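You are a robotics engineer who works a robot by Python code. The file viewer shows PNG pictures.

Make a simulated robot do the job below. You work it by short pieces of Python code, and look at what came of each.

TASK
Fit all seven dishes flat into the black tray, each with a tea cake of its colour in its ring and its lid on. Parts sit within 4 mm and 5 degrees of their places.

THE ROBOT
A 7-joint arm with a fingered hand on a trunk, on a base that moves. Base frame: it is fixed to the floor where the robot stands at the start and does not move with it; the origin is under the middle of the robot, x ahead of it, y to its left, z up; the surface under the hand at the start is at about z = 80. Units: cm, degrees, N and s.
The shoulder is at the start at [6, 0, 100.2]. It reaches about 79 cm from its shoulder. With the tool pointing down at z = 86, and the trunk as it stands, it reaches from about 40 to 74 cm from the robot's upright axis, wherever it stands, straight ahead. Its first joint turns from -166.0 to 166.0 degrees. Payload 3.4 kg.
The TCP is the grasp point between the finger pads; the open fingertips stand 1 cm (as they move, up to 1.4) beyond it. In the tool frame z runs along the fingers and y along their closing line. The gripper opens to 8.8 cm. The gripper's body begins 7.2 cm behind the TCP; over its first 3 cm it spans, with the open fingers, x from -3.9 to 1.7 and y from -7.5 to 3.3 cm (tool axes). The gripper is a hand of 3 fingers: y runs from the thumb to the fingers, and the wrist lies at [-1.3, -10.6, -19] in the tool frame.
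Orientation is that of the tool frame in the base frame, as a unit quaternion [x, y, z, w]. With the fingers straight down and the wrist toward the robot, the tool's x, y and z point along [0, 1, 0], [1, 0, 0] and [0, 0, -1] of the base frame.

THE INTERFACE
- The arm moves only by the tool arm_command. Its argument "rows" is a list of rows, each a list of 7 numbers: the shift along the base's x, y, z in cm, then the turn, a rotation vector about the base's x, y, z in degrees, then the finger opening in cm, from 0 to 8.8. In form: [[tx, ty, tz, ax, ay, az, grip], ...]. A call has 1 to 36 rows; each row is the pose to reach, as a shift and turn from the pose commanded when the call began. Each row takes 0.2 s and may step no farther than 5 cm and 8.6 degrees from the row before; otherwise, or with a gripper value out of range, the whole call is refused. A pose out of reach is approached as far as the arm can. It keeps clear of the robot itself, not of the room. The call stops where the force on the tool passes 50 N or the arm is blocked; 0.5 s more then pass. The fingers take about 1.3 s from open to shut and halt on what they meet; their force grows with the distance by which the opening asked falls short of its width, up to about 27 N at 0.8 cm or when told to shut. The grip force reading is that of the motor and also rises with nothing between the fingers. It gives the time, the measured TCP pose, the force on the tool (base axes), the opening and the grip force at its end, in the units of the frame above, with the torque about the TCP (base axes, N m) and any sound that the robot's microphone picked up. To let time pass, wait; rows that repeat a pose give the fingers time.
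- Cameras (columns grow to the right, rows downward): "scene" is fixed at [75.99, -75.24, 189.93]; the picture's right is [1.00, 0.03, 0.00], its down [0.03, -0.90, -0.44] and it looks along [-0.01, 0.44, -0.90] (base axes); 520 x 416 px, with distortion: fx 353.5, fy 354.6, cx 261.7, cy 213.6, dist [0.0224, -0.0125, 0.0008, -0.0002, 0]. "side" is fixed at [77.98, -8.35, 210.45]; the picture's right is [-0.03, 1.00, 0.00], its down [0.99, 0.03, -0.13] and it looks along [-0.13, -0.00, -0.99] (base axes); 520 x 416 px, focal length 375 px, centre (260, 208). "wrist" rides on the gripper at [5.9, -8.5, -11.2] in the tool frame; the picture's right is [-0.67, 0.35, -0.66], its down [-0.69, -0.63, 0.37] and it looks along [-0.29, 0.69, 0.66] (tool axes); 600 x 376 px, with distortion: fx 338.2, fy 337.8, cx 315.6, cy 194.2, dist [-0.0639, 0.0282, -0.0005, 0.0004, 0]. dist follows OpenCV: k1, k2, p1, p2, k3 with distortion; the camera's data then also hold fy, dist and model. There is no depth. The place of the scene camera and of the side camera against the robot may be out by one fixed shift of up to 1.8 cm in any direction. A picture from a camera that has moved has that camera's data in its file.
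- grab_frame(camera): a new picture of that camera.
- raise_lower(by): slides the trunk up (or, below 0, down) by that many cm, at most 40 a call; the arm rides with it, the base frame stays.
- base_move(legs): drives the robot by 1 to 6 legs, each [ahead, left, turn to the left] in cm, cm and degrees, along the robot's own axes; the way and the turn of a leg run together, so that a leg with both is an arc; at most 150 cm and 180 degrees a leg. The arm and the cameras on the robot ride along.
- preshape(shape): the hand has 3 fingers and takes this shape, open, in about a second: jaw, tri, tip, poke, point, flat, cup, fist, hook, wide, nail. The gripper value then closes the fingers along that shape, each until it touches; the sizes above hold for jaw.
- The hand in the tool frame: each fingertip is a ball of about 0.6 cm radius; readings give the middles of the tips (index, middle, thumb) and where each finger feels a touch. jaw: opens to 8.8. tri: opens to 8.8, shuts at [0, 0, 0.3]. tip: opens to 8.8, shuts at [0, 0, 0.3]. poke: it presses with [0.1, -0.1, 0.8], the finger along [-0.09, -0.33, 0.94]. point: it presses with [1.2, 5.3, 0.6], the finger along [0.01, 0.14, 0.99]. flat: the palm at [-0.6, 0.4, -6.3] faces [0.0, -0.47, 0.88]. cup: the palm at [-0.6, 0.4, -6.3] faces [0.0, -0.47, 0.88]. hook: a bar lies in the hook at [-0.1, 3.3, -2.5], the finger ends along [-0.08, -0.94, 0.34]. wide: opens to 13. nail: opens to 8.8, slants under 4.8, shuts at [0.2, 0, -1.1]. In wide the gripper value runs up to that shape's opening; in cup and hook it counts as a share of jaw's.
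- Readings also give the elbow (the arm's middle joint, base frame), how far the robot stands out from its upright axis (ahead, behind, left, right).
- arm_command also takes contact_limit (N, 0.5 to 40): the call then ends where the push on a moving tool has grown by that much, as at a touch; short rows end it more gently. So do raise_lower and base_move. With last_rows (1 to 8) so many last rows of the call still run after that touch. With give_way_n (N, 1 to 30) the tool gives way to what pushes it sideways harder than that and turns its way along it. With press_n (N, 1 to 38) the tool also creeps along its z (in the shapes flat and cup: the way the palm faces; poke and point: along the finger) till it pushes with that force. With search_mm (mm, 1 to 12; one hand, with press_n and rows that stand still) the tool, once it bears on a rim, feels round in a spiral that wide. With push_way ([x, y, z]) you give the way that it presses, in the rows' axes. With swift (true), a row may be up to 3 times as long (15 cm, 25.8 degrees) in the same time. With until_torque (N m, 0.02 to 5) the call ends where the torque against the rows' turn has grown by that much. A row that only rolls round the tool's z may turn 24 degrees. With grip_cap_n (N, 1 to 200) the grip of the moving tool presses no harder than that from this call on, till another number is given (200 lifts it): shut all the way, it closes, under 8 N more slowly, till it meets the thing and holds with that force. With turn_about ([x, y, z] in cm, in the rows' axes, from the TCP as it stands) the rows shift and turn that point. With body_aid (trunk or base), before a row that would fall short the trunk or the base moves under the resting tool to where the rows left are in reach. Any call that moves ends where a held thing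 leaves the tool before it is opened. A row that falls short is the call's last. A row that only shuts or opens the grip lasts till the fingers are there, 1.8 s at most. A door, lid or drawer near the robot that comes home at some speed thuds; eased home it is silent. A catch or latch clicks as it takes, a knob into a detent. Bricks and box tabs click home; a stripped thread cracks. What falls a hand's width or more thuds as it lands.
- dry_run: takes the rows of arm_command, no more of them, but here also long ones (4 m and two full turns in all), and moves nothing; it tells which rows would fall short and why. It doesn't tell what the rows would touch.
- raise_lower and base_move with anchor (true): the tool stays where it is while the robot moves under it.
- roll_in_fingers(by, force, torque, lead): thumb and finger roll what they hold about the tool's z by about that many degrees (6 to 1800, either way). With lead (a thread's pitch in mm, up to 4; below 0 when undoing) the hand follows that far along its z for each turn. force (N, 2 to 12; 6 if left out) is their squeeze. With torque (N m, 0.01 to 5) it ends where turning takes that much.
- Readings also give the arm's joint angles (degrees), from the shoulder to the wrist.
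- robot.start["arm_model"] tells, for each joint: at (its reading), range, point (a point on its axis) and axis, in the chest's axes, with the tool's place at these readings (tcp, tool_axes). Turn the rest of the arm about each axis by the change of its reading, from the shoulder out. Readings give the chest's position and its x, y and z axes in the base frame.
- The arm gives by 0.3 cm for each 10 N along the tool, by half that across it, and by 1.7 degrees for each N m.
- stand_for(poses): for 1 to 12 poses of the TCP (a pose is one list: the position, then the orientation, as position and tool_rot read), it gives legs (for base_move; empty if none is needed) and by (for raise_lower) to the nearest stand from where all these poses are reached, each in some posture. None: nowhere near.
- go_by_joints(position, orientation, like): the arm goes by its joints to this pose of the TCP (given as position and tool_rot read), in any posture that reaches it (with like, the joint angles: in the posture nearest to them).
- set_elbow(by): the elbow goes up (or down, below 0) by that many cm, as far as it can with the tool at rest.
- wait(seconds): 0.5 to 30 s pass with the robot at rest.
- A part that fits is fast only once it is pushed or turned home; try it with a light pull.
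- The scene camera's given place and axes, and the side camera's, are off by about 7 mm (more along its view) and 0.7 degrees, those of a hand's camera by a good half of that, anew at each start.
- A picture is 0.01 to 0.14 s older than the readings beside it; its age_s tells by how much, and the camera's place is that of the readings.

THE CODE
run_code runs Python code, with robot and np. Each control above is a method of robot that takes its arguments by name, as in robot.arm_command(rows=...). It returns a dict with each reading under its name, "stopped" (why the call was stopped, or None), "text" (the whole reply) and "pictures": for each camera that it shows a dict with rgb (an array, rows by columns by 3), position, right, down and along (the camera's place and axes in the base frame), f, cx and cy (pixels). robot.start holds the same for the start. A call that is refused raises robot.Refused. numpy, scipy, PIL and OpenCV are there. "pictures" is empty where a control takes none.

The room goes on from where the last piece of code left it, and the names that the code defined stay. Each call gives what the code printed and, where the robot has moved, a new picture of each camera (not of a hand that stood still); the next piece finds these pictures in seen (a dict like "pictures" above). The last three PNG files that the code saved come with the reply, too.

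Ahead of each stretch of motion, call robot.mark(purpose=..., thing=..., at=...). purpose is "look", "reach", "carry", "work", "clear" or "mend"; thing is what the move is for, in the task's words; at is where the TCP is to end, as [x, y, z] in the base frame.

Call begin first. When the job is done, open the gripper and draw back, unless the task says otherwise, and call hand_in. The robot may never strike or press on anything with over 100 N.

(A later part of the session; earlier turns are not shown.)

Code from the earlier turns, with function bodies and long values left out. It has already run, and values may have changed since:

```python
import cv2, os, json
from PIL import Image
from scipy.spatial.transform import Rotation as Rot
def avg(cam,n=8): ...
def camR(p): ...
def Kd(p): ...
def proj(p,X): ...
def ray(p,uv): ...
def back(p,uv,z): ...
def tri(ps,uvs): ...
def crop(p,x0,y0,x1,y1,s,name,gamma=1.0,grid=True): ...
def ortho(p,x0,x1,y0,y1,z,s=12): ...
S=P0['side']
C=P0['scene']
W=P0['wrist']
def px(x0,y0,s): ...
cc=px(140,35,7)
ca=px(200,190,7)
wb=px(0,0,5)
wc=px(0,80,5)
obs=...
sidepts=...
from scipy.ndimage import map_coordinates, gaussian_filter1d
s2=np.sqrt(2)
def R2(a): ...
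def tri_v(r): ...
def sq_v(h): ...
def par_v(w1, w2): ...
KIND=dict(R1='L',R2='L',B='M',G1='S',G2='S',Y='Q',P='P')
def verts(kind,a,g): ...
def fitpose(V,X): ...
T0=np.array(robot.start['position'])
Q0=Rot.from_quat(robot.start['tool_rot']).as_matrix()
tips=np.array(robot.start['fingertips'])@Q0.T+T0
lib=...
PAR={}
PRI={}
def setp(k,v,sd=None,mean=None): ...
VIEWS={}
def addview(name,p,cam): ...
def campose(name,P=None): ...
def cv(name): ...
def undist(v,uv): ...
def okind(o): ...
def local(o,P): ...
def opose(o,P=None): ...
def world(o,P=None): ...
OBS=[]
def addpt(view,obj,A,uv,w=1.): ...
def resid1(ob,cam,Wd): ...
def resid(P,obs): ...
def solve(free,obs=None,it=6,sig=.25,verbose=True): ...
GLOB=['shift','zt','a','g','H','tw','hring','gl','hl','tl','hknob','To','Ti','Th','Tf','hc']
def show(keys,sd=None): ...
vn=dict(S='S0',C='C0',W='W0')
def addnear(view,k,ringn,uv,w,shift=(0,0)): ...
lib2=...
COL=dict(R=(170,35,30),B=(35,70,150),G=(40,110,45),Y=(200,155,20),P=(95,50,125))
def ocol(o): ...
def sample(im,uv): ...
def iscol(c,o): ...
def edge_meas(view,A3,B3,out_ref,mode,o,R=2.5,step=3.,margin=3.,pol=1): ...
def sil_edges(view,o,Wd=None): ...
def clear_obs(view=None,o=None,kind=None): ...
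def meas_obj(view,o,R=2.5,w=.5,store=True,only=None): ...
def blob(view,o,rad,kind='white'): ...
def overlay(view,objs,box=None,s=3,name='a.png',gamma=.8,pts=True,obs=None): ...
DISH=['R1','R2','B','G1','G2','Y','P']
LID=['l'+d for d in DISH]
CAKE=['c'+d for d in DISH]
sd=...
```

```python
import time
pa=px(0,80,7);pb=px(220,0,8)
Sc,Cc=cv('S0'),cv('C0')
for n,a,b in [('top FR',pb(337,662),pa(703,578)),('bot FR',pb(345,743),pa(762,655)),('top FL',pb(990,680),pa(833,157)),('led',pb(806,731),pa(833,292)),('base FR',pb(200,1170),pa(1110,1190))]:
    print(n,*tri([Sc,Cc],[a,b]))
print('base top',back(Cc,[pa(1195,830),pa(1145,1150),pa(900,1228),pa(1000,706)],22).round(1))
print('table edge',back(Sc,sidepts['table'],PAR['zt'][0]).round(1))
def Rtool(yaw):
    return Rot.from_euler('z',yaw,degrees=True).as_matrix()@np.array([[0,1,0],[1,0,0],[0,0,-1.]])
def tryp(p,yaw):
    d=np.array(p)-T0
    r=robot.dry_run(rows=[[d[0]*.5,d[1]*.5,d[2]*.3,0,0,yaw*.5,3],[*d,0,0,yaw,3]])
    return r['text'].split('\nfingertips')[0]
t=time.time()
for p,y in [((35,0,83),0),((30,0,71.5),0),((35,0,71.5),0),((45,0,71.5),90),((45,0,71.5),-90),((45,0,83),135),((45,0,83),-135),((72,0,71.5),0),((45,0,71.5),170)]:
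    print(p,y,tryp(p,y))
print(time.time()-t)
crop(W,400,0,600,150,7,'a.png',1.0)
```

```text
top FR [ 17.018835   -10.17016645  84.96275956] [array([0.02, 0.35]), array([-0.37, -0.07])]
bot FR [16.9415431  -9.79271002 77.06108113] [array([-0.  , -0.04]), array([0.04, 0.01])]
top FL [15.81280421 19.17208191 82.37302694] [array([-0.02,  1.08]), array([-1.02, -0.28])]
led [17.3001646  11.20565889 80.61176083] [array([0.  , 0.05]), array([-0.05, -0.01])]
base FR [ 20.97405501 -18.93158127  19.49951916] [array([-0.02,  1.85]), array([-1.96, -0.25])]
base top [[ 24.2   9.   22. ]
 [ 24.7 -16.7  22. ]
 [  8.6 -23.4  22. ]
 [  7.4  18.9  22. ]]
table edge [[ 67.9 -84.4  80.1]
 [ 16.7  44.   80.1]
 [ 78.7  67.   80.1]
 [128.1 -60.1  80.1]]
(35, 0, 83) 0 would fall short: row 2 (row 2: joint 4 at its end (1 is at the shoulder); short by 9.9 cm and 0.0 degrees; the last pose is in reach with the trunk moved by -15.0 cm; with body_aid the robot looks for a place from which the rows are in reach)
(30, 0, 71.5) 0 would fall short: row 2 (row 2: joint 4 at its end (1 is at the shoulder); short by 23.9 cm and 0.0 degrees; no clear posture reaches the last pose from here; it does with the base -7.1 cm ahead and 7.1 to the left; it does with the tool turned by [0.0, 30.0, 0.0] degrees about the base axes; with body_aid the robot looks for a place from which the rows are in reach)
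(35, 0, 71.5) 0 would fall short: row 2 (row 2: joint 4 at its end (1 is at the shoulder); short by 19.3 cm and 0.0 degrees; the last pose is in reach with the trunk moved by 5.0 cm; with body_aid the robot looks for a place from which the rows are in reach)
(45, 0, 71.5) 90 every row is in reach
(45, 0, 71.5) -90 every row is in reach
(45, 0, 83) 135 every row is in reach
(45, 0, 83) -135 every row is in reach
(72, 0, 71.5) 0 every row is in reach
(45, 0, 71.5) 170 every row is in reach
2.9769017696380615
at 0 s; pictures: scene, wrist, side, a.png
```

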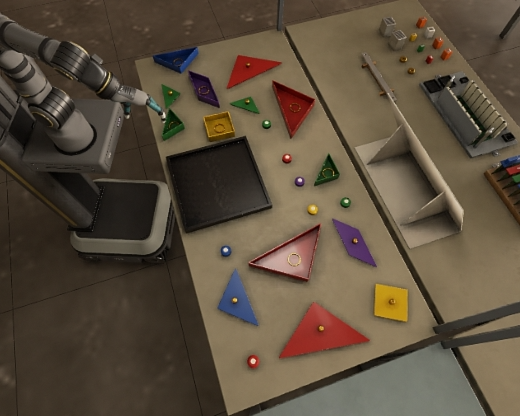

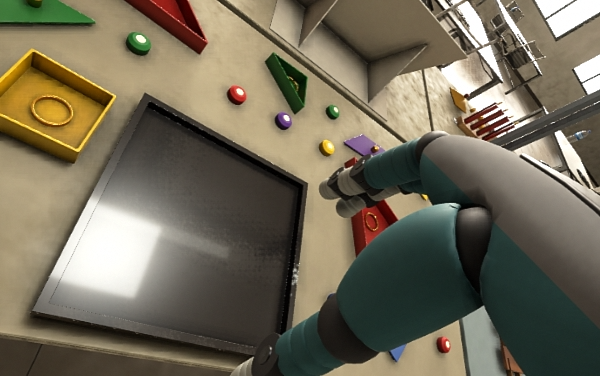

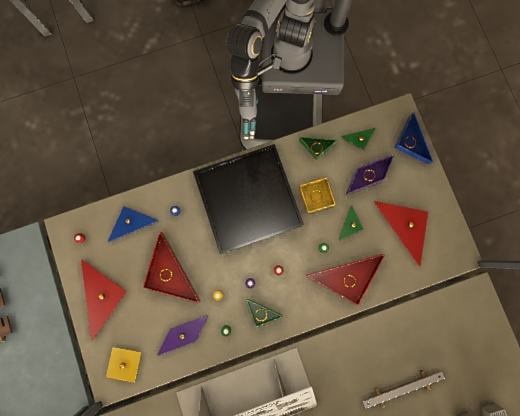

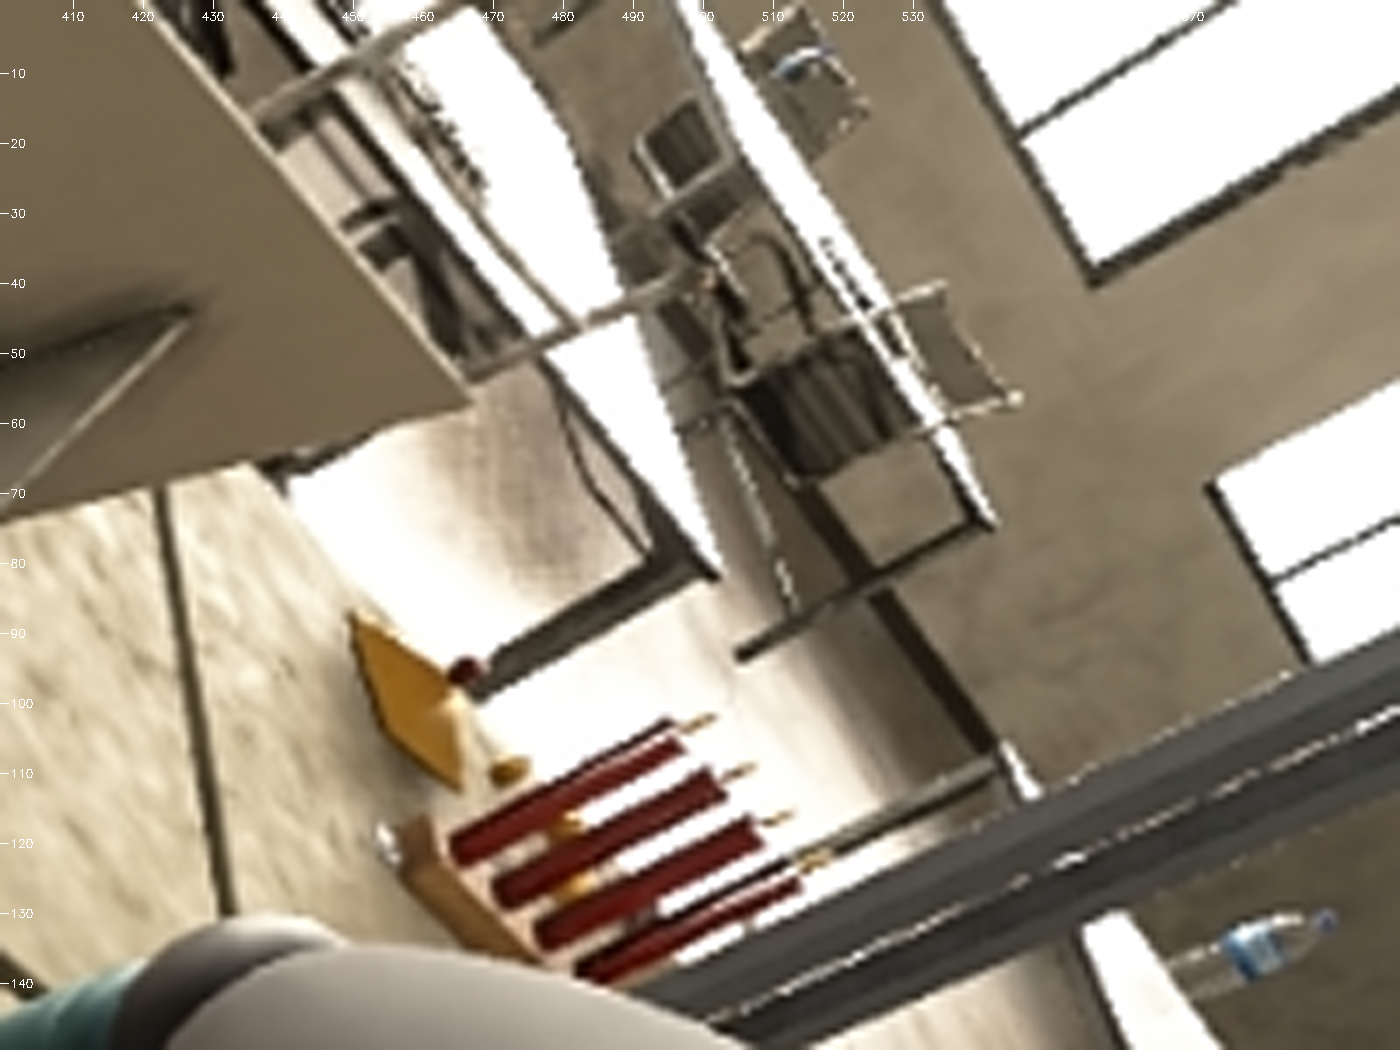

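```python
lib3=r'''
ST=dict(p=np.array(robot.start['position'],float),R=Rtool(0),g=8.8,last=robot.start)
LOG=[]
def tyaw(): return PAR['T'][2]+90
def t2b(e1,e2,z): 
    q=PAR['T'][:2]+R2(tyaw())@np.array([e1,e2]); return np.array([q[0],q[1],z])
def b2t(p): return R2(-tyaw())@(np.array(p[:2])-PAR['T'][:2])
def wrap(a): return (a+180)%360-180
def yawof(R): return np.degrees(np.arctan2(R[1,1],R[0,1]))
def mkrows(wps,v=4.6,w=8.,blend=4.,acc=.35,endslow=.25):
    pts=[np.r_[0,0,0,0,0,0,ST['g']]]
    for wp in wps:
        p,R,g=wp[:3]
        rv=np.degrees(Rot.from_matrix(R@ST['R'].T).as_rotvec()); n=np.linalg.norm(rv)
        if n>1 and np.linalg.norm(rv*(1-360/n)-pts[-1][3:6])<np.linalg.norm(rv-pts[-1][3:6]): rv=rv*(1-360/n)
        pts.append(np.r_[np.array(p)-ST['p'],rv,g])
    pts=np.array(pts)
    def cost(d): return np.maximum(np.maximum(np.linalg.norm(d[...,:3],axis=-1)/v,np.linalg.norm(d[...,3:6],axis=-1)/w),np.abs(d[...,6])/1.6)
    dense=[pts[0]]
    for i in range(1,len(pts)-1):
        a,b,c=pts[i-1],pts[i],pts[i+1]; bl=wps[i-1][3] if len(wps[i-1])>3 else blend
        fa=min(.5,bl/max(1e-6,cost(a-b)*v)); fc=min(.5,bl/max(1e-6,cost(c-b)*v))
        A=b+(a-b)*fa; Cc_=b+(c-b)*fc
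        for t in np.linspace(0,1,16): dense.append((1-t)**2*A+2*t*(1-t)*b+t*t*Cc_)
    dense.append(pts[-1]); dense=np.array(dense)
    s=np.r_[0,np.cumsum(cost(np.diff(dense,axis=0)))]; L=s[-1]
    if L<1e-6: return [pts[-1].tolist()]
    ss=np.linspace(0,L,400); vel=np.minimum(1,np.minimum(np.sqrt(2*acc*ss+.02),np.sqrt(2*endslow*(L-ss)+.01)))
    tt=np.r_[0,np.cumsum(np.diff(ss)/(.5*(vel[1:]+vel[:-1])))]; n=max(1,int(np.ceil(tt[-1]-.1)))
    sk=np.interp(np.linspace(0,tt[-1],n+1)[1:],tt,ss)
    return np.round(np.c_[[np.interp(sk,s,dense[:,j]) for j in range(7)]].T,3).tolist()
def brief(r):
    ks=['stopped','t','position','force','ft_torque','grip_width','grasp_force','fingertips','joint angles']
    print({k:r.get(k) for k in ks},'trunk',r.get('trunk travel left (down, up)'),'base',r.get('robot x, y, heading'))
    known=set(ks)|{'text','pictures','tool_rot','shape','elbow','trunk travel left (down, up)','robot x, y, heading','stands out','chest position','chest axes'}
    ex={k:v for k,v in r.items() if k not in known}
    if ex: print('  ',ex)
    Rm=Rot.from_quat(r['tool_rot']).as_matrix()
    print('   meas-cmd',np.round(np.array(r['position'])-ST['p'],2),np.round(np.degrees(Rot.from_matrix(Rm@ST['R'].T).as_rotvec()),2))
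def resync(r):
    ST['p']=np.array(r['position'],float); ST['R']=Rot.from_quat(r['tool_rot']).as_matrix(); ST['last']=r
def send(rows,quiet=False,**kw):
    r=robot.arm_command(rows=rows,**kw); e=np.array(rows[-1])
    if r['stopped'] or 'press_n' in kw or 'give_way_n' in kw: resync(r)
    else:
        ST['p']=ST['p']+e[:3]; ST['R']=Rot.from_rotvec(np.radians(e[3:6])).as_matrix()@ST['R']
    ST['g']=e[6]; ST['last']=r; LOG.append({k:v for k,v in r.items() if k!='pictures'})
    if not quiet: brief(r)
    return r
def check(rows):
    t=robot.dry_run(rows=rows[:36])['text'].split('\nfingertips')[0]
    return t
def go(wps,dry=False,hold=0,v=4.6,w=8.,blend=4.,acc=.35,endslow=.25,**kw):
    rows=mkrows(wps,v,w,blend,acc,endslow); rows+= [rows[-1]]*hold
    assert len(rows)<=36,len(rows)
    t=check(rows)
    if dry: print(len(rows),t); return rows
    assert t.startswith('every row'),t
    return send(rows,**kw)
def snap(name,cams=('wrist',),n=4):
    for c in cams:
        p=avg(c,n if c=='wrist' else 2); p['tcp']=np.array(ST['last']['position']); p['tR']=Rot.from_quat(ST['last']['tool_rot']).as_matrix(); p['cmd']=(ST['p'].copy(),ST['R'].copy())
        addview(dict(wrist='W',side='S',scene='C')[c]+name,p,c)
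def mark(purpose,thing,at): robot.mark(purpose=purpose,thing=thing,at=[round(float(x),1) for x in at])
'''
exec(lib3)
for o in DISH+LID+CAKE: print(o,b2t(PAR[o]).round(1), None if o[0]=='c' else round(wrap(PAR[o][2]-tyaw()),1))
pl=t2b(-17,17,99); Rl=Rtool(tyaw()+33)
rows=go([(pl,Rl,2.6)],dry=True); print(pl,np.array(rows))
```

```text
R1 [38.  23.5] -4.0
R2 [ 16.  -34.9] -78.2
B [-0.2 61.3] -91.4
G1 [-9.2 29.2] -23.5
G2 [38.9 -8.6] -44.2
Y [ 7.  22.9] -92.4
P [ 6.  43.3] 93.3
lR1 [26.7 49.9] 104.3
lR2 [ 15.7 -57. ] 82.0
lB [ -5.9 -41.4] -175.3
lG1 [-7.2 44.7] -4.1
lG2 [20.6 31.2] 49.6
lY [ 39.1 -56.5] -119.1
lP [ 36.6 -35.2] 91.1
cR1 [26.9  1.9] None
cR2 [ -5.6 -59.3] None
cB [ -4.1 -25.3] None
cG1 [24.7 19. ] None
cG2 [ 40.  -21.2] None
cY [ 28.1 -20.2] None
cP [27.8 -8.5] None
10 every row is in reach
[35.85818839 -3.85184099 99.        ] [[ -0.241   0.37   -0.595   0.      0.      2.313   8.535]
 [ -0.741   1.14   -1.831   0.      0.      7.117   7.984]
 [ -1.48    2.276  -3.656   0.      0.     14.214   7.17 ]
 [ -2.266   3.484  -5.597   0.      0.     21.76    6.305]
 [ -3.052   4.692  -7.538   0.      0.     29.307   5.44 ]
 [ -3.838   5.9    -9.479   0.      0.     36.853   4.575]
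 [ -4.562   7.014 -11.268   0.      0.     43.806   3.778]
 [ -5.104   7.847 -12.606   0.      0.     49.01    3.181]
 [ -5.461   8.395 -13.487   0.      0.     52.433   2.789]
 [ -5.632   8.658 -13.91    0.      0.     54.078   2.6  ]]
at 0 s; pictures: scene, wrist, side
```

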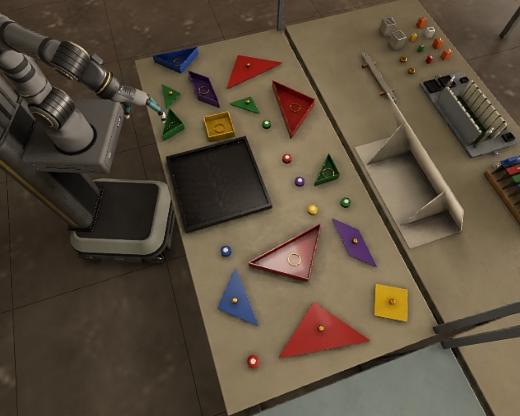

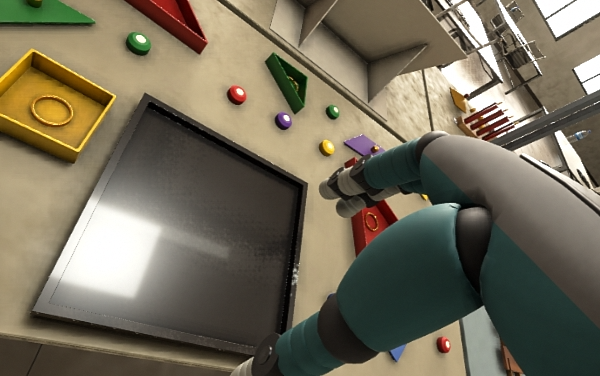

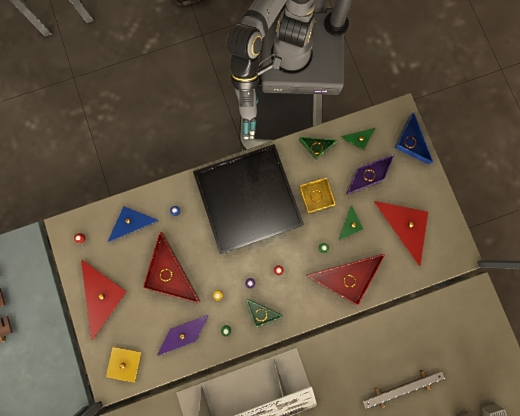

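```python
mark('reach','small green dish',pl)
r=go([(pl,Rl,2.6)])
snap('1',('wrist','side','scene'),8)
v=VIEWS['W1']; print((v['position']-v['tcp'])@v['tR'],(v['position']-v['cmd'][0])@v['cmd'][1], v['R0']@v['cmd'][1])
overlay('W1',DISH+LID+CAKE+['T'],None,3,'a.png',.7)
crop(VIEWS['W1'],0,100,330,376,5,'b.png',.5)
```

```text
{'stopped': None, 't': 2.8, 'position': [35.81, -3.91, 98.96], 'force': [-0.1, 0.0, -0.1], 'ft_torque': [-0.01, 0.0, 0.0], 'grip_width': 2.68, 'grasp_force': 0.1, 'fingertips': [[0.5, 1.81, 0.43], [-0.94, 1.93, 0.39], [-0.03, -1.79, 0.17]], 'joint angles': [5.1, -13.3, -20.6, 124.2, 35.3, 65.2, -93.9]} trunk [-47.5, 11.5] base [0.19, 0.05, -0.0]
   {"joints allow a turn about the tool's z of": [60.0, -110.0]}
   meas-cmd [-0.05 -0.06 -0.04] [-0.14 -0.07  0.07]
[  5.88981651  -8.43698267 -11.19401558] [  5.91310137  -8.50454233 -11.15      ] [[-0.66705002  0.34878337 -0.658327  ]
 [-0.6873941  -0.62887757  0.36332128]
 [-0.28728666  0.69488356  0.65924443]]
at 3 s; pictures: scene, wrist, side, a.png, b.png
```

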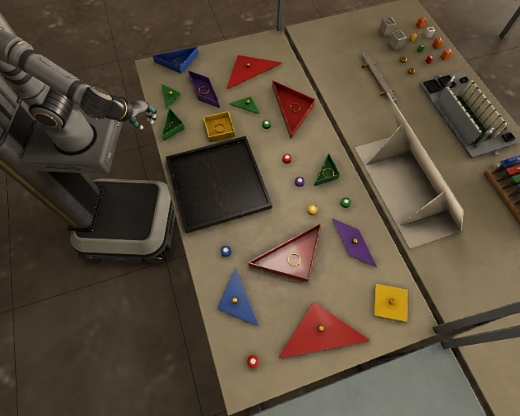

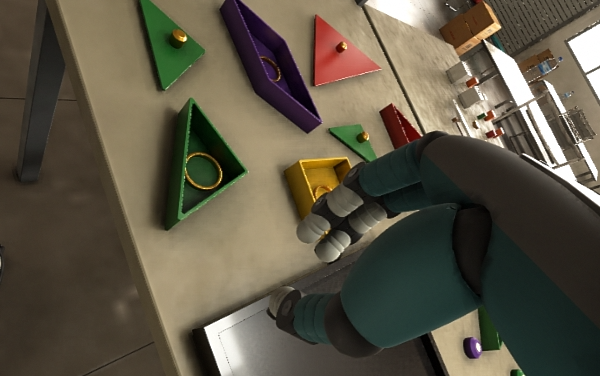

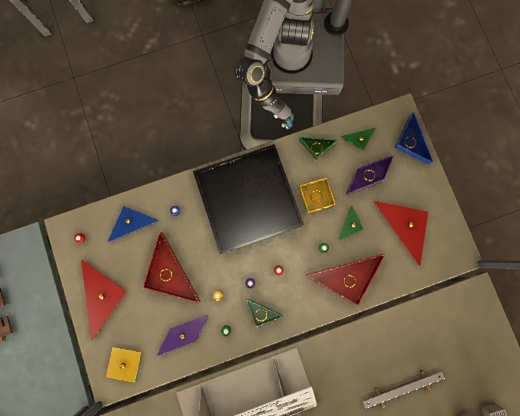

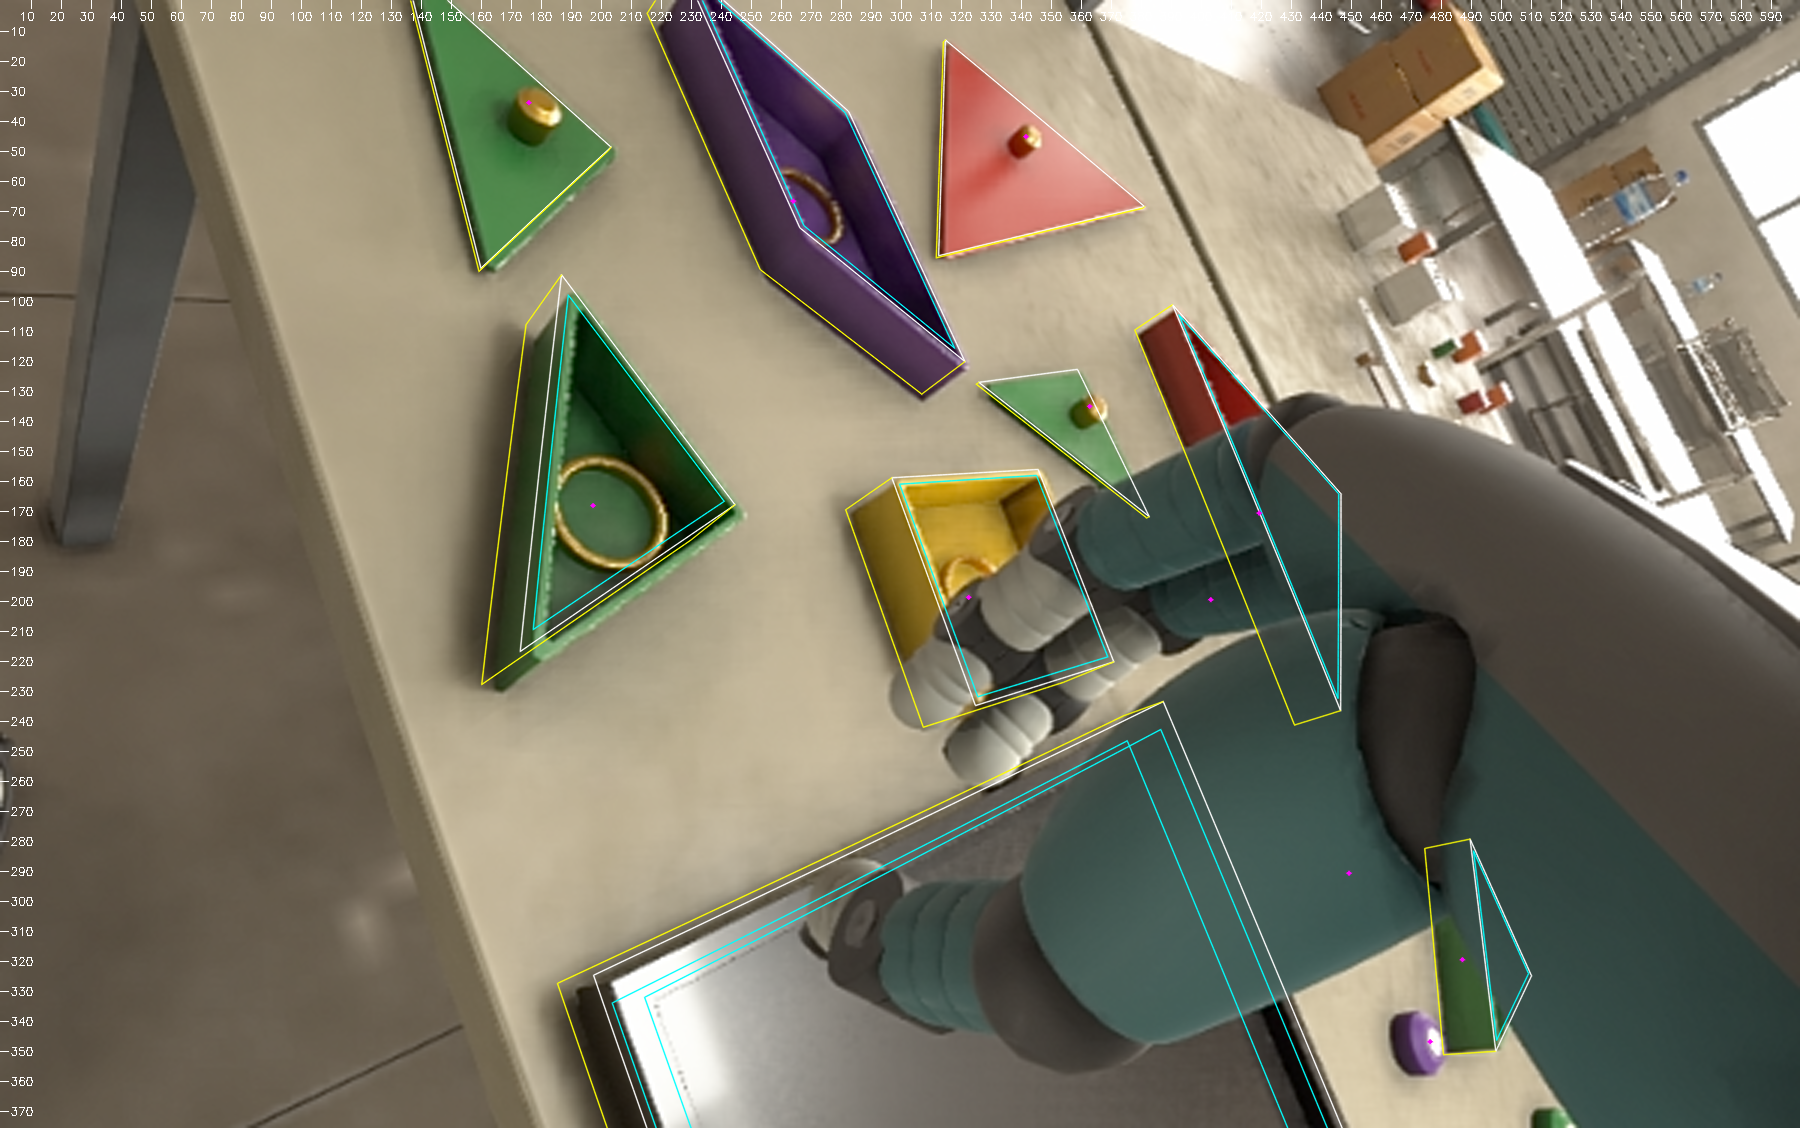

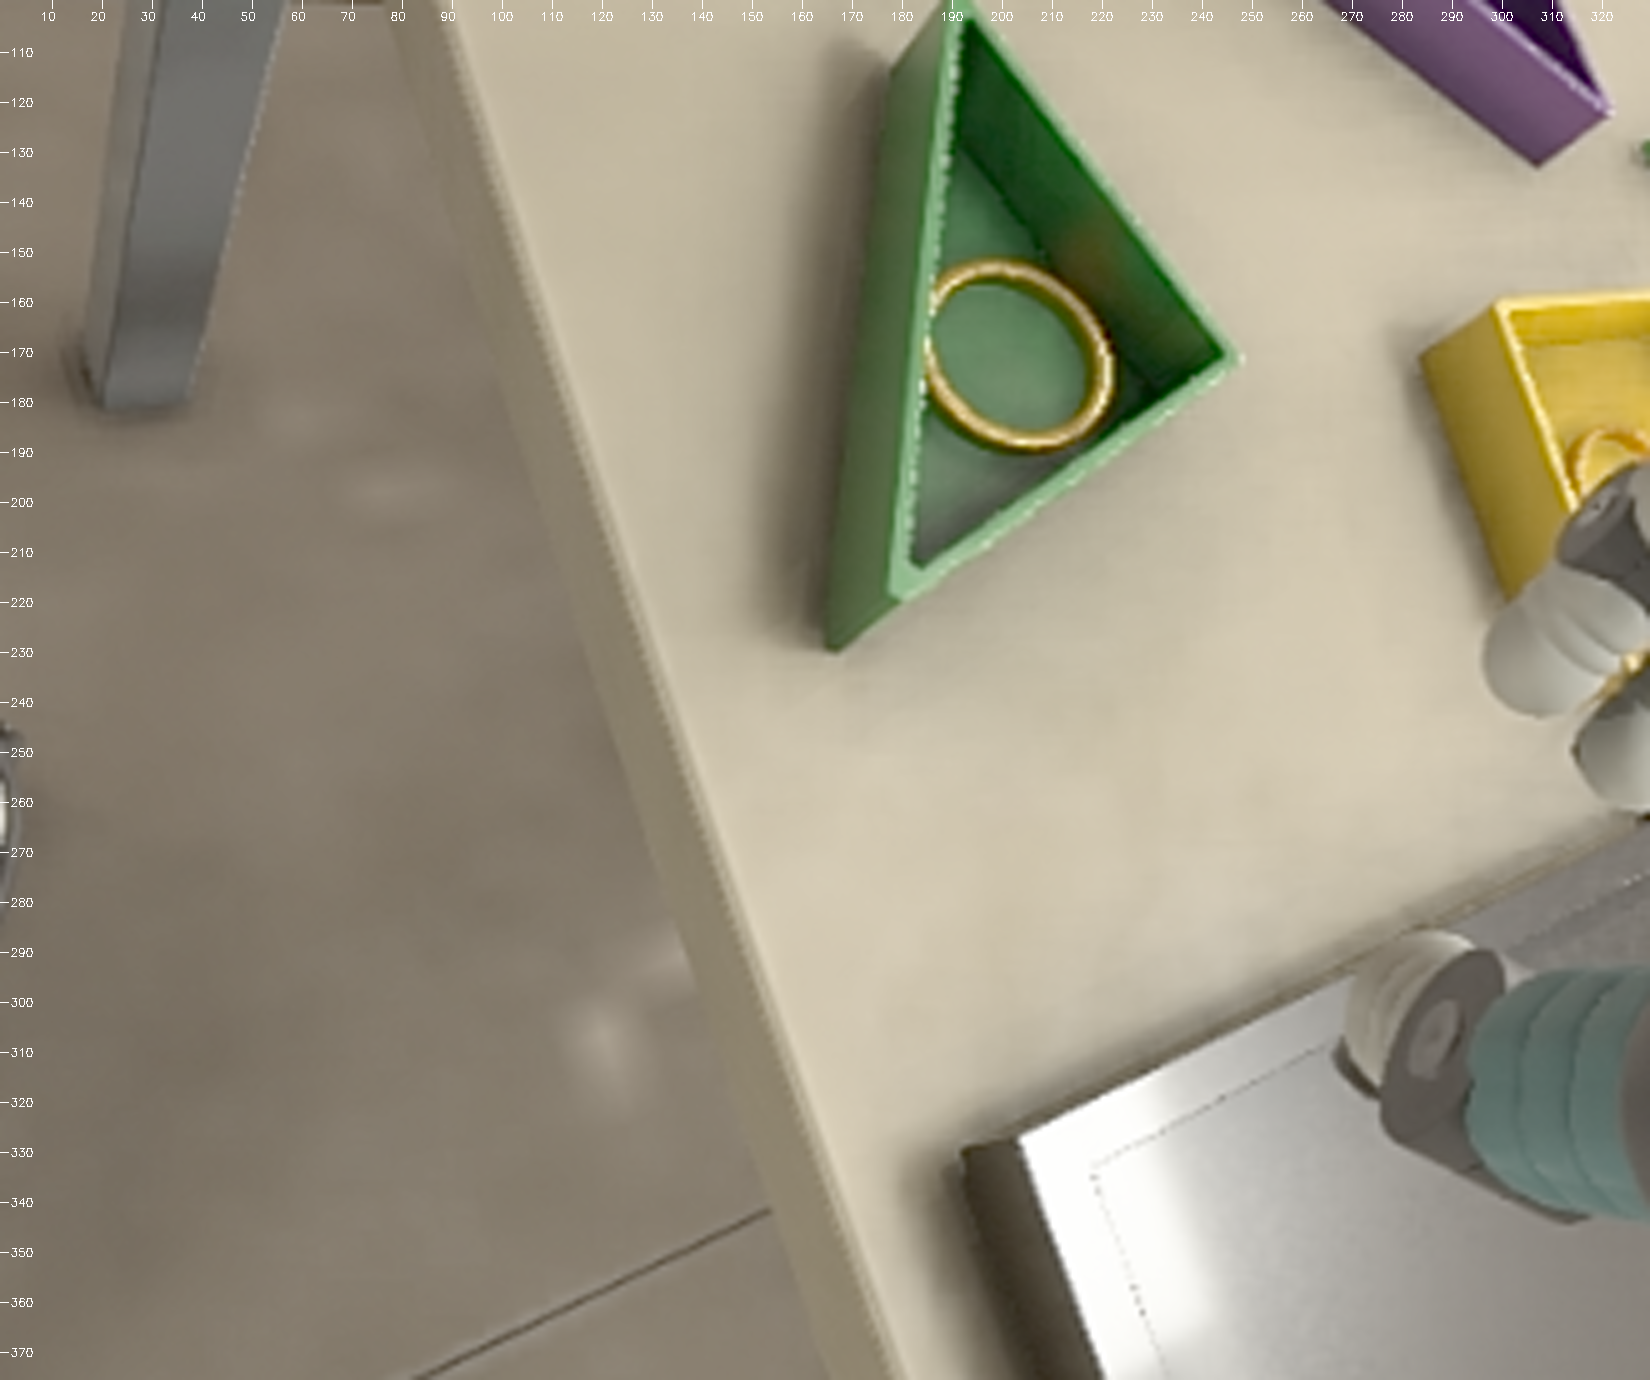

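```python
pw=px(0,100,5)
for k,rn,uv in [('G1','top',pw(1246,358)),('G1','top',pw(893,602)),('G1','bot',pw(830,656)),('T','top',pw(1019,1137)),('T','itop',pw(1090,1168)),('T','bot',pw(961,1152)),('P','top',pw(1614,113)),('P','bot',pw(1540,168)),('Y','top',pw(1494,300)),('Y','bot',pw(1419,358))]:
    addnear('W1',k,rn,uv,.25,(4,3))
sd=solve(list(PAR))
def refit(views,objs=None,R=2.,it=2,free=None):
    for i in range(it):
        for v in views:
            for o in (objs or DISH+LID): meas_obj(v,o,R if i==0 else 1.75)
        sd=solve(free or list(PAR),verbose=i==it-1)
    return sd
sd=refit(['W1'],DISH+LID,2.5)
uv=blob('W1','cP',1.1); print(uv)
show(['cam_side','cam_scene','cam_wrist','shift','v_W0','v_W1']+GLOB+['G1','Y','T'],sd)
overlay('W1',DISH+LID+CAKE+['T'],(130,0,450,376),4,'a.png',.7)
print('leg foot',[b2t(x).round(1) for x in back(cv('W1'),[pw(100,410),pw(190,405),pw(85,370)],0)])
print('table corners',[b2t(x).round(1) for x in back(cv('S0'),sidepts['table'],PAR['zt'][0])])
print('seen under the edge at z=25',[b2t(x).round(1) for x in back(cv('W1'),[pw(600,700),pw(800,1300),pw(400,50)],25)])
```

```text
n 1469 median|r| 0.066 rms 0.161
n 1802 median|r| 0.064 rms 0.171
[477.7051386  346.78676836]
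cam_side [ 0.41 -0.03 -0.2  -0.18 -0.04  0.3 ] +-[0.49 0.5  0.69 0.12 0.09 0.26]
cam_scene [-0.42 -0.07 -0.42  0.66 -0.14  1.23] +-[0.49 0.54 0.67 0.06 0.13 0.24]
cam_wrist [ 0.12 -0.61  0.31  0.19 -0.1  -0.15] +-[0.16 0.11 0.14 0.17 0.1  0.17]
shift [-0.02 -0.15 -0.44] +-[0.5  0.52 0.7 ]
v_W0 [ 0.01  0.01  0.01 -0.03  0.01  0.05] +-[0.04 0.04 0.04 0.03 0.04 0.03]
v_W1 [-0.01 -0.01 -0.    0.03 -0.01 -0.05] +-[0.04 0.04 0.04 0.03 0.04 0.03]
shift [-0.02 -0.15 -0.44] +-[0.5  0.52 0.7 ]
zt [80.45] +-[0.23]
a [27.98] +-[0.14]
g [0.12] +-[0.02]
H [3.16] +-[0.03]
tw [0.3] +-[0.1]
hring [0.5] +-[0.3]
gl [0.13] +-[0.02]
hl [0.8] +-[0.03]
tl [0.14] +-[0.03]
hknob [2.] +-[1.]
To [15.08] +-[0.07]
Ti [14.03] +-[0.07]
Th [2.41] +-[0.05]
Tf [0.4] +-[0.3]
hc [1.83] +-[0.04]
G1 [39.1  10.12 -2.52] +-[0.13 0.13 0.3 ]
Y [ 56.23  10.3  -71.21] +-[0.16 0.16 0.29]
T [ 58.04 -13.46 -68.85] +-[0.13 0.13 0.26]
leg foot [array([-13.5,  62.8]), array([-9.6, 62.6]), array([-13.7,  65.2])]
table corners [array([-16. , -69.1]), array([-17.5,  68.1]), array([48.3, 67.5]), array([ 48.5, -68.5])]
seen under the edge at z=25 [array([-1.5, 35.5]), array([-1.3,  6.7]), array([-1.6, 70.2])]
at 3 s; pictures: a.png
```

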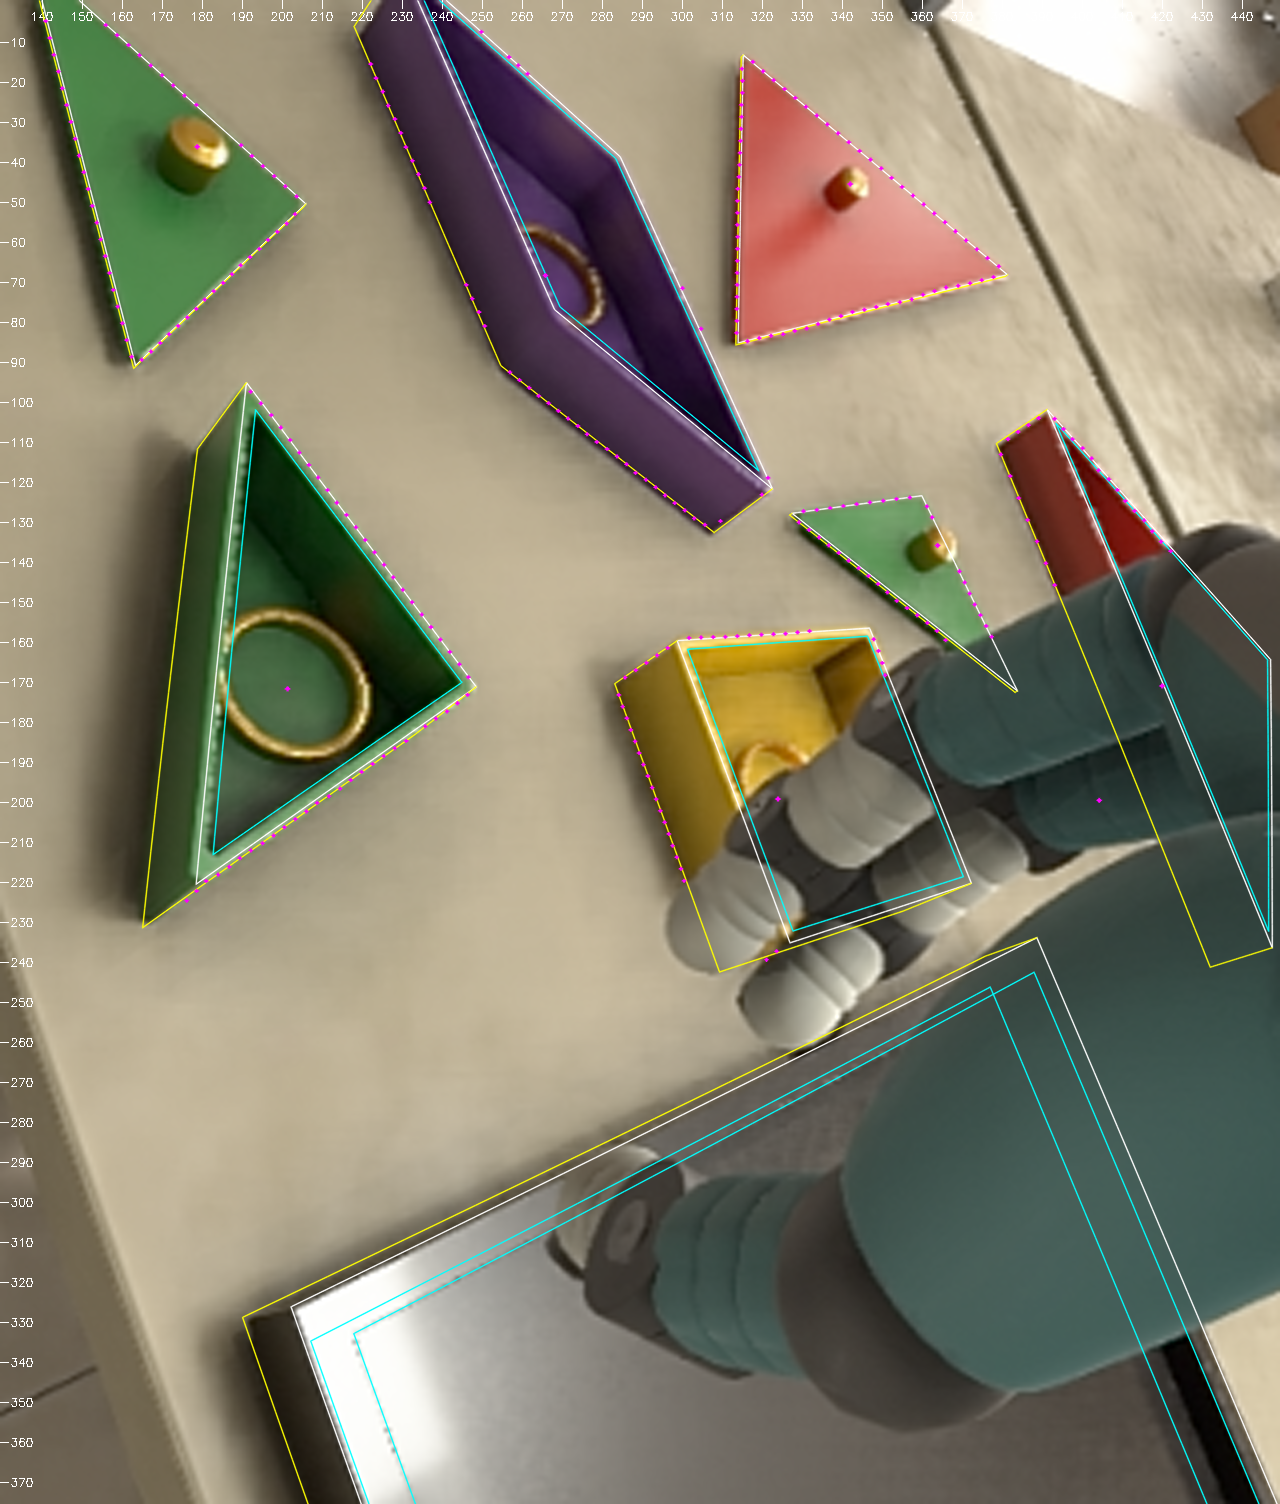

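```python
v=VIEWS['W1']; tp=np.array(ST['last']['fingertips'])@v['tR'].T+v['tcp']
print('tips predicted',proj(cv('W1'),tp).round(1),' W0',proj(cv('W0'),tips).round(1))
lib4=r'''
def wallgrip(o,i,thumb_out,depth,along=0.):
    k=okind(o)[1]; V=verts(k,PAR['a'][0],PAR['g'][0]+.03+.15); A,B=V[i],V[(i+1)%len(V)]
    t=(B-A)/np.linalg.norm(B-A); n=np.array([t[1],-t[0]]); c=V.mean(0); f=A+t*((c-A)@t+along)
    p,R=opose(o); y=-n if thumb_out else n
    yw=R[:2,:2]@y
    return p+R@np.r_[f,PAR['H'][0]-depth+.3], Rtool(np.degrees(np.arctan2(yw[1],yw[0])))
# places in the tray (tray axes): incentre or centre, and turn
def slot(name):
    a=28.; rL=a*(s2-1)/2; rM=rL/s2; rS=rL/2; h=a/2
    return dict(La=(h-rL,0,180),Lb=(0,-h+rL,90),M=(-h+rM,h-rM,135),Se=(-h+rS,-a/4,0),Si=(0,a/4-rS,-90),Q=(-a/4,0,45),P=(a/8,3*a/8,0))[name]
def up(p,d): return np.array(p,float)+[0,0,d]
'''
exec(lib4)
for i in range(3):
    p,R=wallgrip('G1',i,False,1.0); print(i,b2t(p).round(1),p.round(2),round(wrap(yawof(R)-tyaw()),1))
pg,Rg=wallgrip('G1',0,False,1.0)
mark('reach','small green dish',pg)
r=go([(up(pg,9),Rg,2.6),(up(pg,4),Rg,2.6)])
snap('2',('wrist',),8)
v=VIEWS['W2']; print((v['position']-v['tcp'])@v['tR'],(v['position']-v['cmd'][0])@v['cmd'][1])
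overlay('W2',DISH+LID+CAKE+['T'],None,3,'a.png',.7)
```

```text
tips predicted [[302.7 237.7]
 [324.2 254.6]
 [282.8 308.5]]  W0 [[326.5 192.2]
 [343.6 208.1]
 [245.2 385. ]]
0 [-6.9 30.1] [40.77 12.14 82.91] 21.3
1 [-11.5  29.9] [36.51 10.23 82.91] 156.3
2 [-8.5 26.3] [40.59  7.96 82.91] -68.7
{'stopped': None, 't': 4.8, 'position': [41.06, 12.08, 87.0], 'force': [-0.2, -0.1, 1.1], 'ft_torque': [0.04, 0.0, -0.01], 'grip_width': 2.5, 'grasp_force': 0.2, 'fingertips': [[0.5, 1.87, 0.41], [-0.89, 1.92, 0.35], [-0.01, -1.96, 0.28]], 'joint angles': [-9.0, 2.2, -1.1, 134.2, 60.5, 23.2, -87.4]} trunk [-47.5, 11.5] base [0.19, 0.05, -0.0]
   {"joints allow a turn about the tool's z of": [10.0, -190.0]}
   meas-cmd [ 0.29 -0.06  0.09] [-0.26 -0.01  0.13]
[  5.77816572  -8.70359478 -11.14509932] [  5.56031681  -8.50959188 -11.243     ]
at 5 s; pictures: scene, wrist, side, a.png
```

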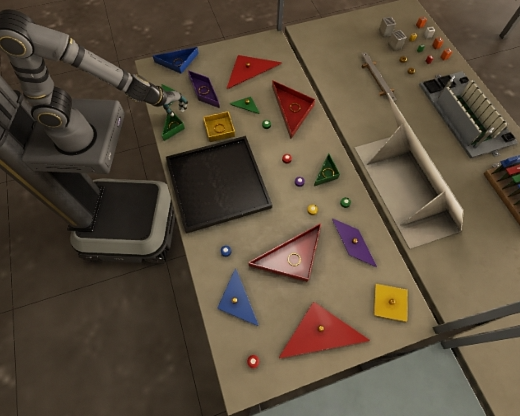

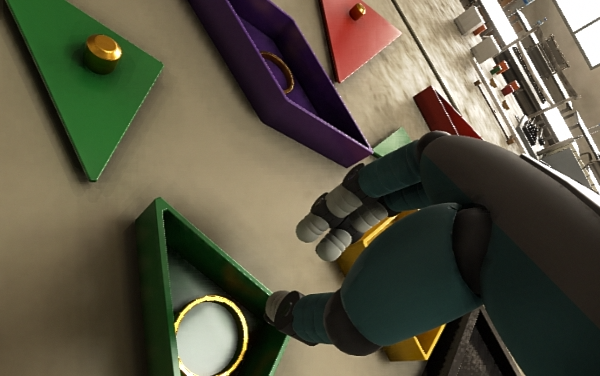

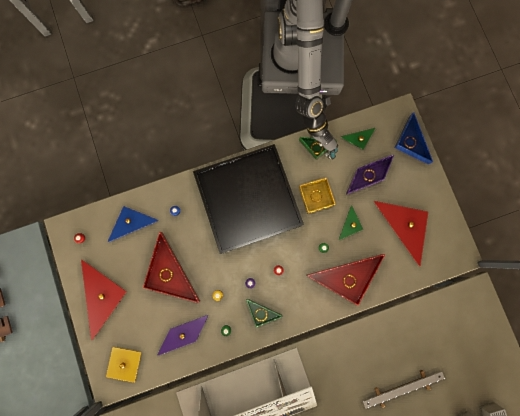

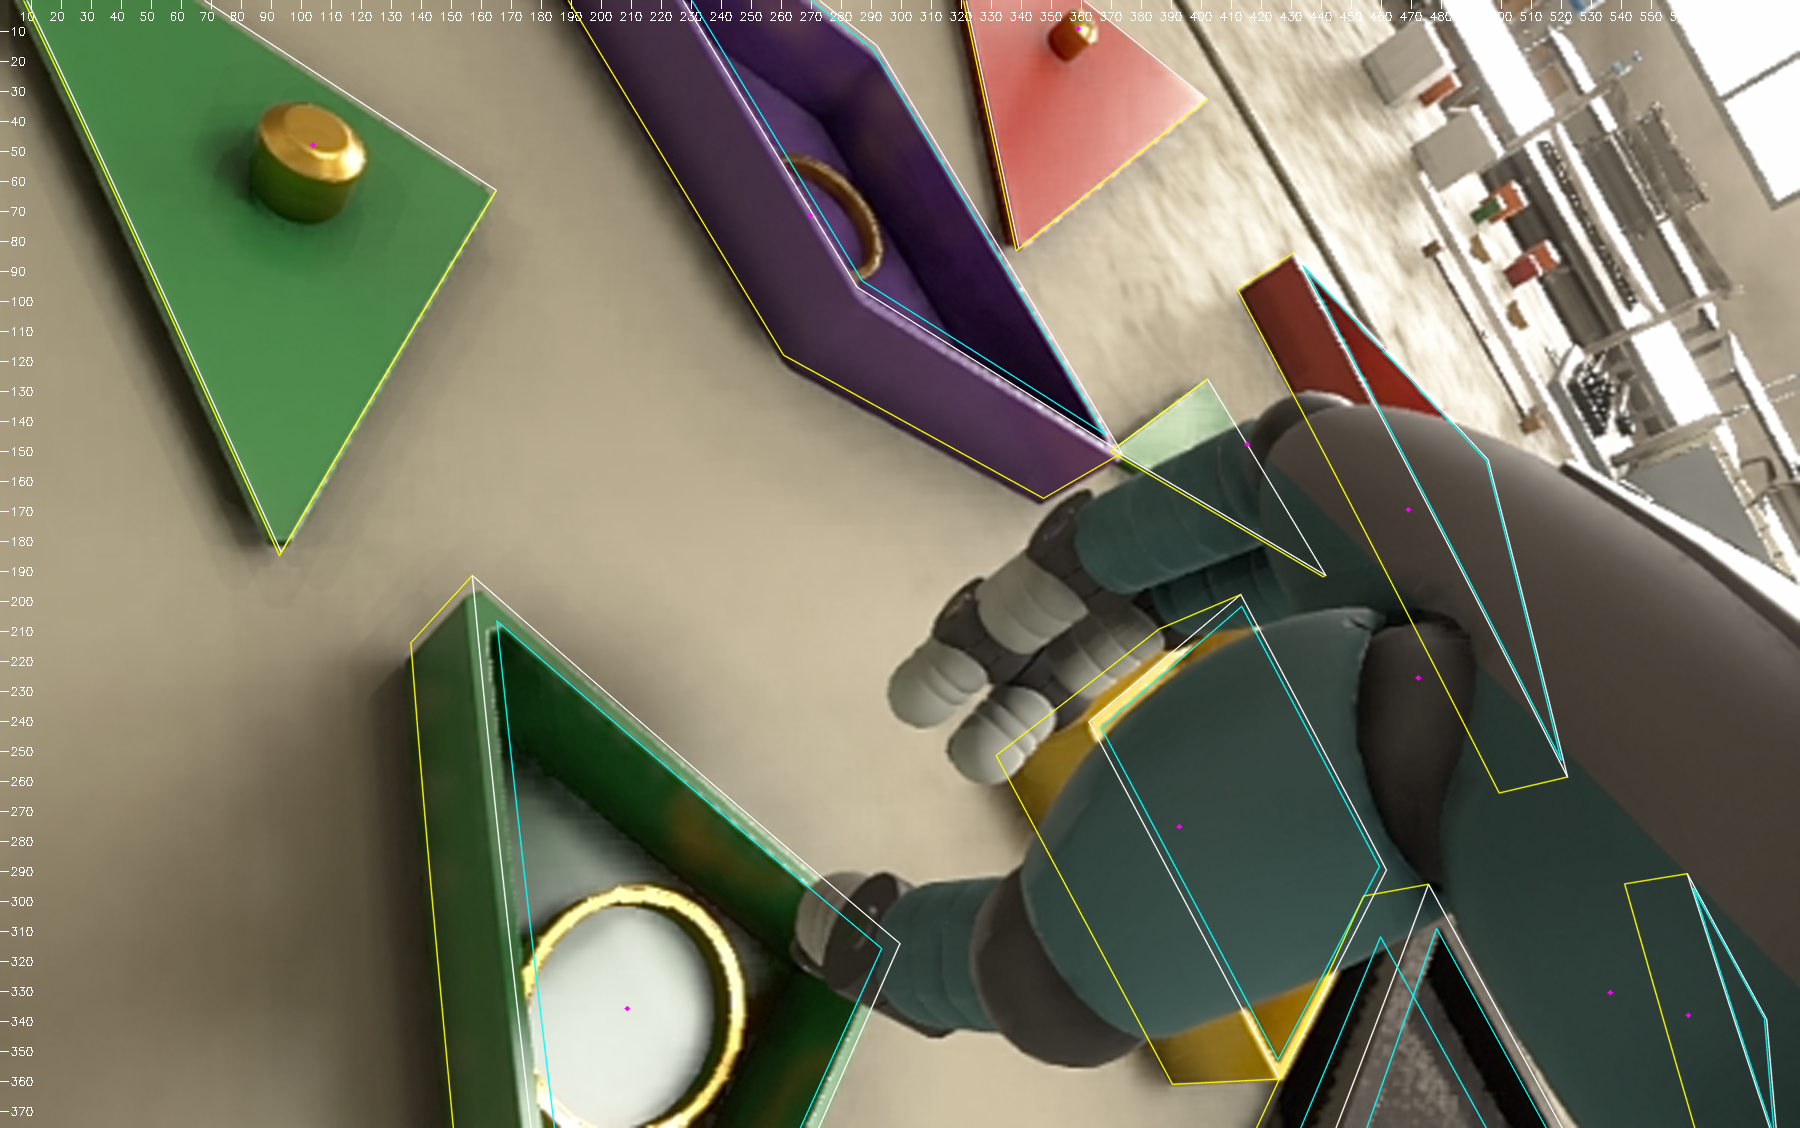

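```python
def iscol(c,o):
    hsv=cv2.cvtColor((np.clip(c,0,255)/255).astype(np.float32).reshape(-1,1,3),cv2.COLOR_RGB2HSV).reshape(c.shape)
    b=o.split('@')[0]; b=(b[1:] if b[0] in 'lc' else b)[0]
    h0,dh,s0=dict(R=(2,16,.35),B=(220,22,.3),G=(112,36,.15),Y=(44,12,.55),P=(285,35,.2))[b]
    return (np.abs((hsv[...,0]-h0+180)%360-180)<dh)&(hsv[...,1]>s0)
for k in PAR:
    if k.startswith('v_'): PRI[k]=(np.zeros(6),np.array([.08]*3+[.08]*3))
HE=np.array([5.9,-8.5,-11.2])
# tips in the nominal camera frame
RC=np.mean([VIEWS[k]['R0']@VIEWS[k]['tR'] for k in('W1','W2')]+[camR(W)@Q0],0); u_,_,vt_=np.linalg.svd(RC); RC=u_@vt_
print(RC.round(4)); 
for k in('W1','W2'): print(np.degrees(Rot.from_matrix(VIEWS[k]['R0']@VIEWS[k]['tR']@RC.T).as_rotvec()).round(2))
def toolpose(view,corr=False):
    v=VIEWS[view]; pos=v['position']; R0=v['R0']
    if corr:
        d=PAR['v_'+view]; pos=pos+R0.T@d[:3]; R0=Rot.from_rotvec(np.radians(d[3:])).as_matrix()@R0
    R=R0.T@RC; return pos-R@HE,R
p,R=toolpose('W2')
for tp,uv in [((.5,1.86,.42),(307.8,230.3)),((-.91,1.93,.37),(327.3,249.2))]:
    OBS.append(dict(view='W2',obj=None,kind='fix',A=p+R@tp,n=undist(VIEWS['W2'],[uv]),w=.12))
sd=refit(['W2'],['G1','P','lG1','lR1','R1'],4.,3)
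sd=refit(['W0','W1','W2','S0','C0'],None,1.75,1)
show(['cam_side','cam_scene','cam_wrist','shift','v_W0','v_W1','v_W2']+GLOB+['G1','Y','T'],sd)
print([np.round(r/ob['w'],1) for ob,r in zip(OBS,resid(PAR,OBS)) if ob['kind']=='fix'])
print(toolpose('W2')[0],toolpose('W2',True)[0],ST['p'])
overlay('W2',DISH+LID+CAKE+['T'],(0,0,450,376),4,'a.png',.7)
```

```text
[[-0.6694  0.3475 -0.6566]
 [-0.6858 -0.6288  0.3665]
 [-0.2855  0.6957  0.6592]]
[ 0.04 -0.04  0.01]
[-0.08  0.02  0.04]
n 1975 median|r| 0.067 rms 0.173
n 2107 median|r| 0.077 rms 0.179
cam_side [ 0.4  -0.12 -0.44 -0.18 -0.04  0.22] +-[0.48 0.5  0.67 0.12 0.09 0.19]
cam_scene [-0.51  0.02 -0.61  0.66 -0.17  1.17] +-[0.48 0.52 0.66 0.06 0.1  0.18]
cam_wrist [-0.07 -0.46  0.39  0.3  -0.16 -0.21] +-[0.09 0.08 0.12 0.14 0.08 0.13]
shift [-0.22 -0.22 -0.72] +-[0.48 0.51 0.67]
v_W0 [ 0.02  0.03  0.1  -0.04  0.02  0.11] +-[0.07 0.06 0.06 0.06 0.06 0.05]
v_W1 [-0.04  0.01 -0.01 -0.02  0.02 -0.07] +-[0.06 0.06 0.06 0.05 0.05 0.05]
v_W2 [ 0.02 -0.06 -0.07  0.07 -0.05 -0.04] +-[0.06 0.05 0.07 0.05 0.05 0.05]
shift [-0.22 -0.22 -0.72] +-[0.48 0.51 0.67]
zt [80.24] +-[0.13]
a [27.94] +-[0.11]
g [0.14] +-[0.01]
H [3.2] +-[0.02]
tw [0.3] +-[0.1]
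hring [0.5] +-[0.3]
gl [0.14] +-[0.01]
hl [0.86] +-[0.02]
tl [0.17] +-[0.03]
hknob [2.] +-[1.]
To [15.04] +-[0.05]
Ti [13.99] +-[0.05]
Th [2.45] +-[0.04]
Tf [0.4] +-[0.3]
hc [1.86] +-[0.04]
G1 [39.03  9.95 -2.67] +-[0.09 0.07 0.22]
Y [ 56.11  10.11 -71.31] +-[0.12 0.08 0.23]
T [ 57.87 -13.59 -68.92] +-[0.11 0.1  0.2 ]
[array([-0.4, -1.2]), array([-0.1, -0.6]), array([0.2, 0.2]), array([0.5, 0.4]), array([-0.9,  3.2]), array([0.4, 1.6])]
[40.99341984 11.8732449  86.94937435] [40.96220273 11.88899007 87.03224443] [40.771 12.136 86.907]
at 5 s; pictures: a.png
```

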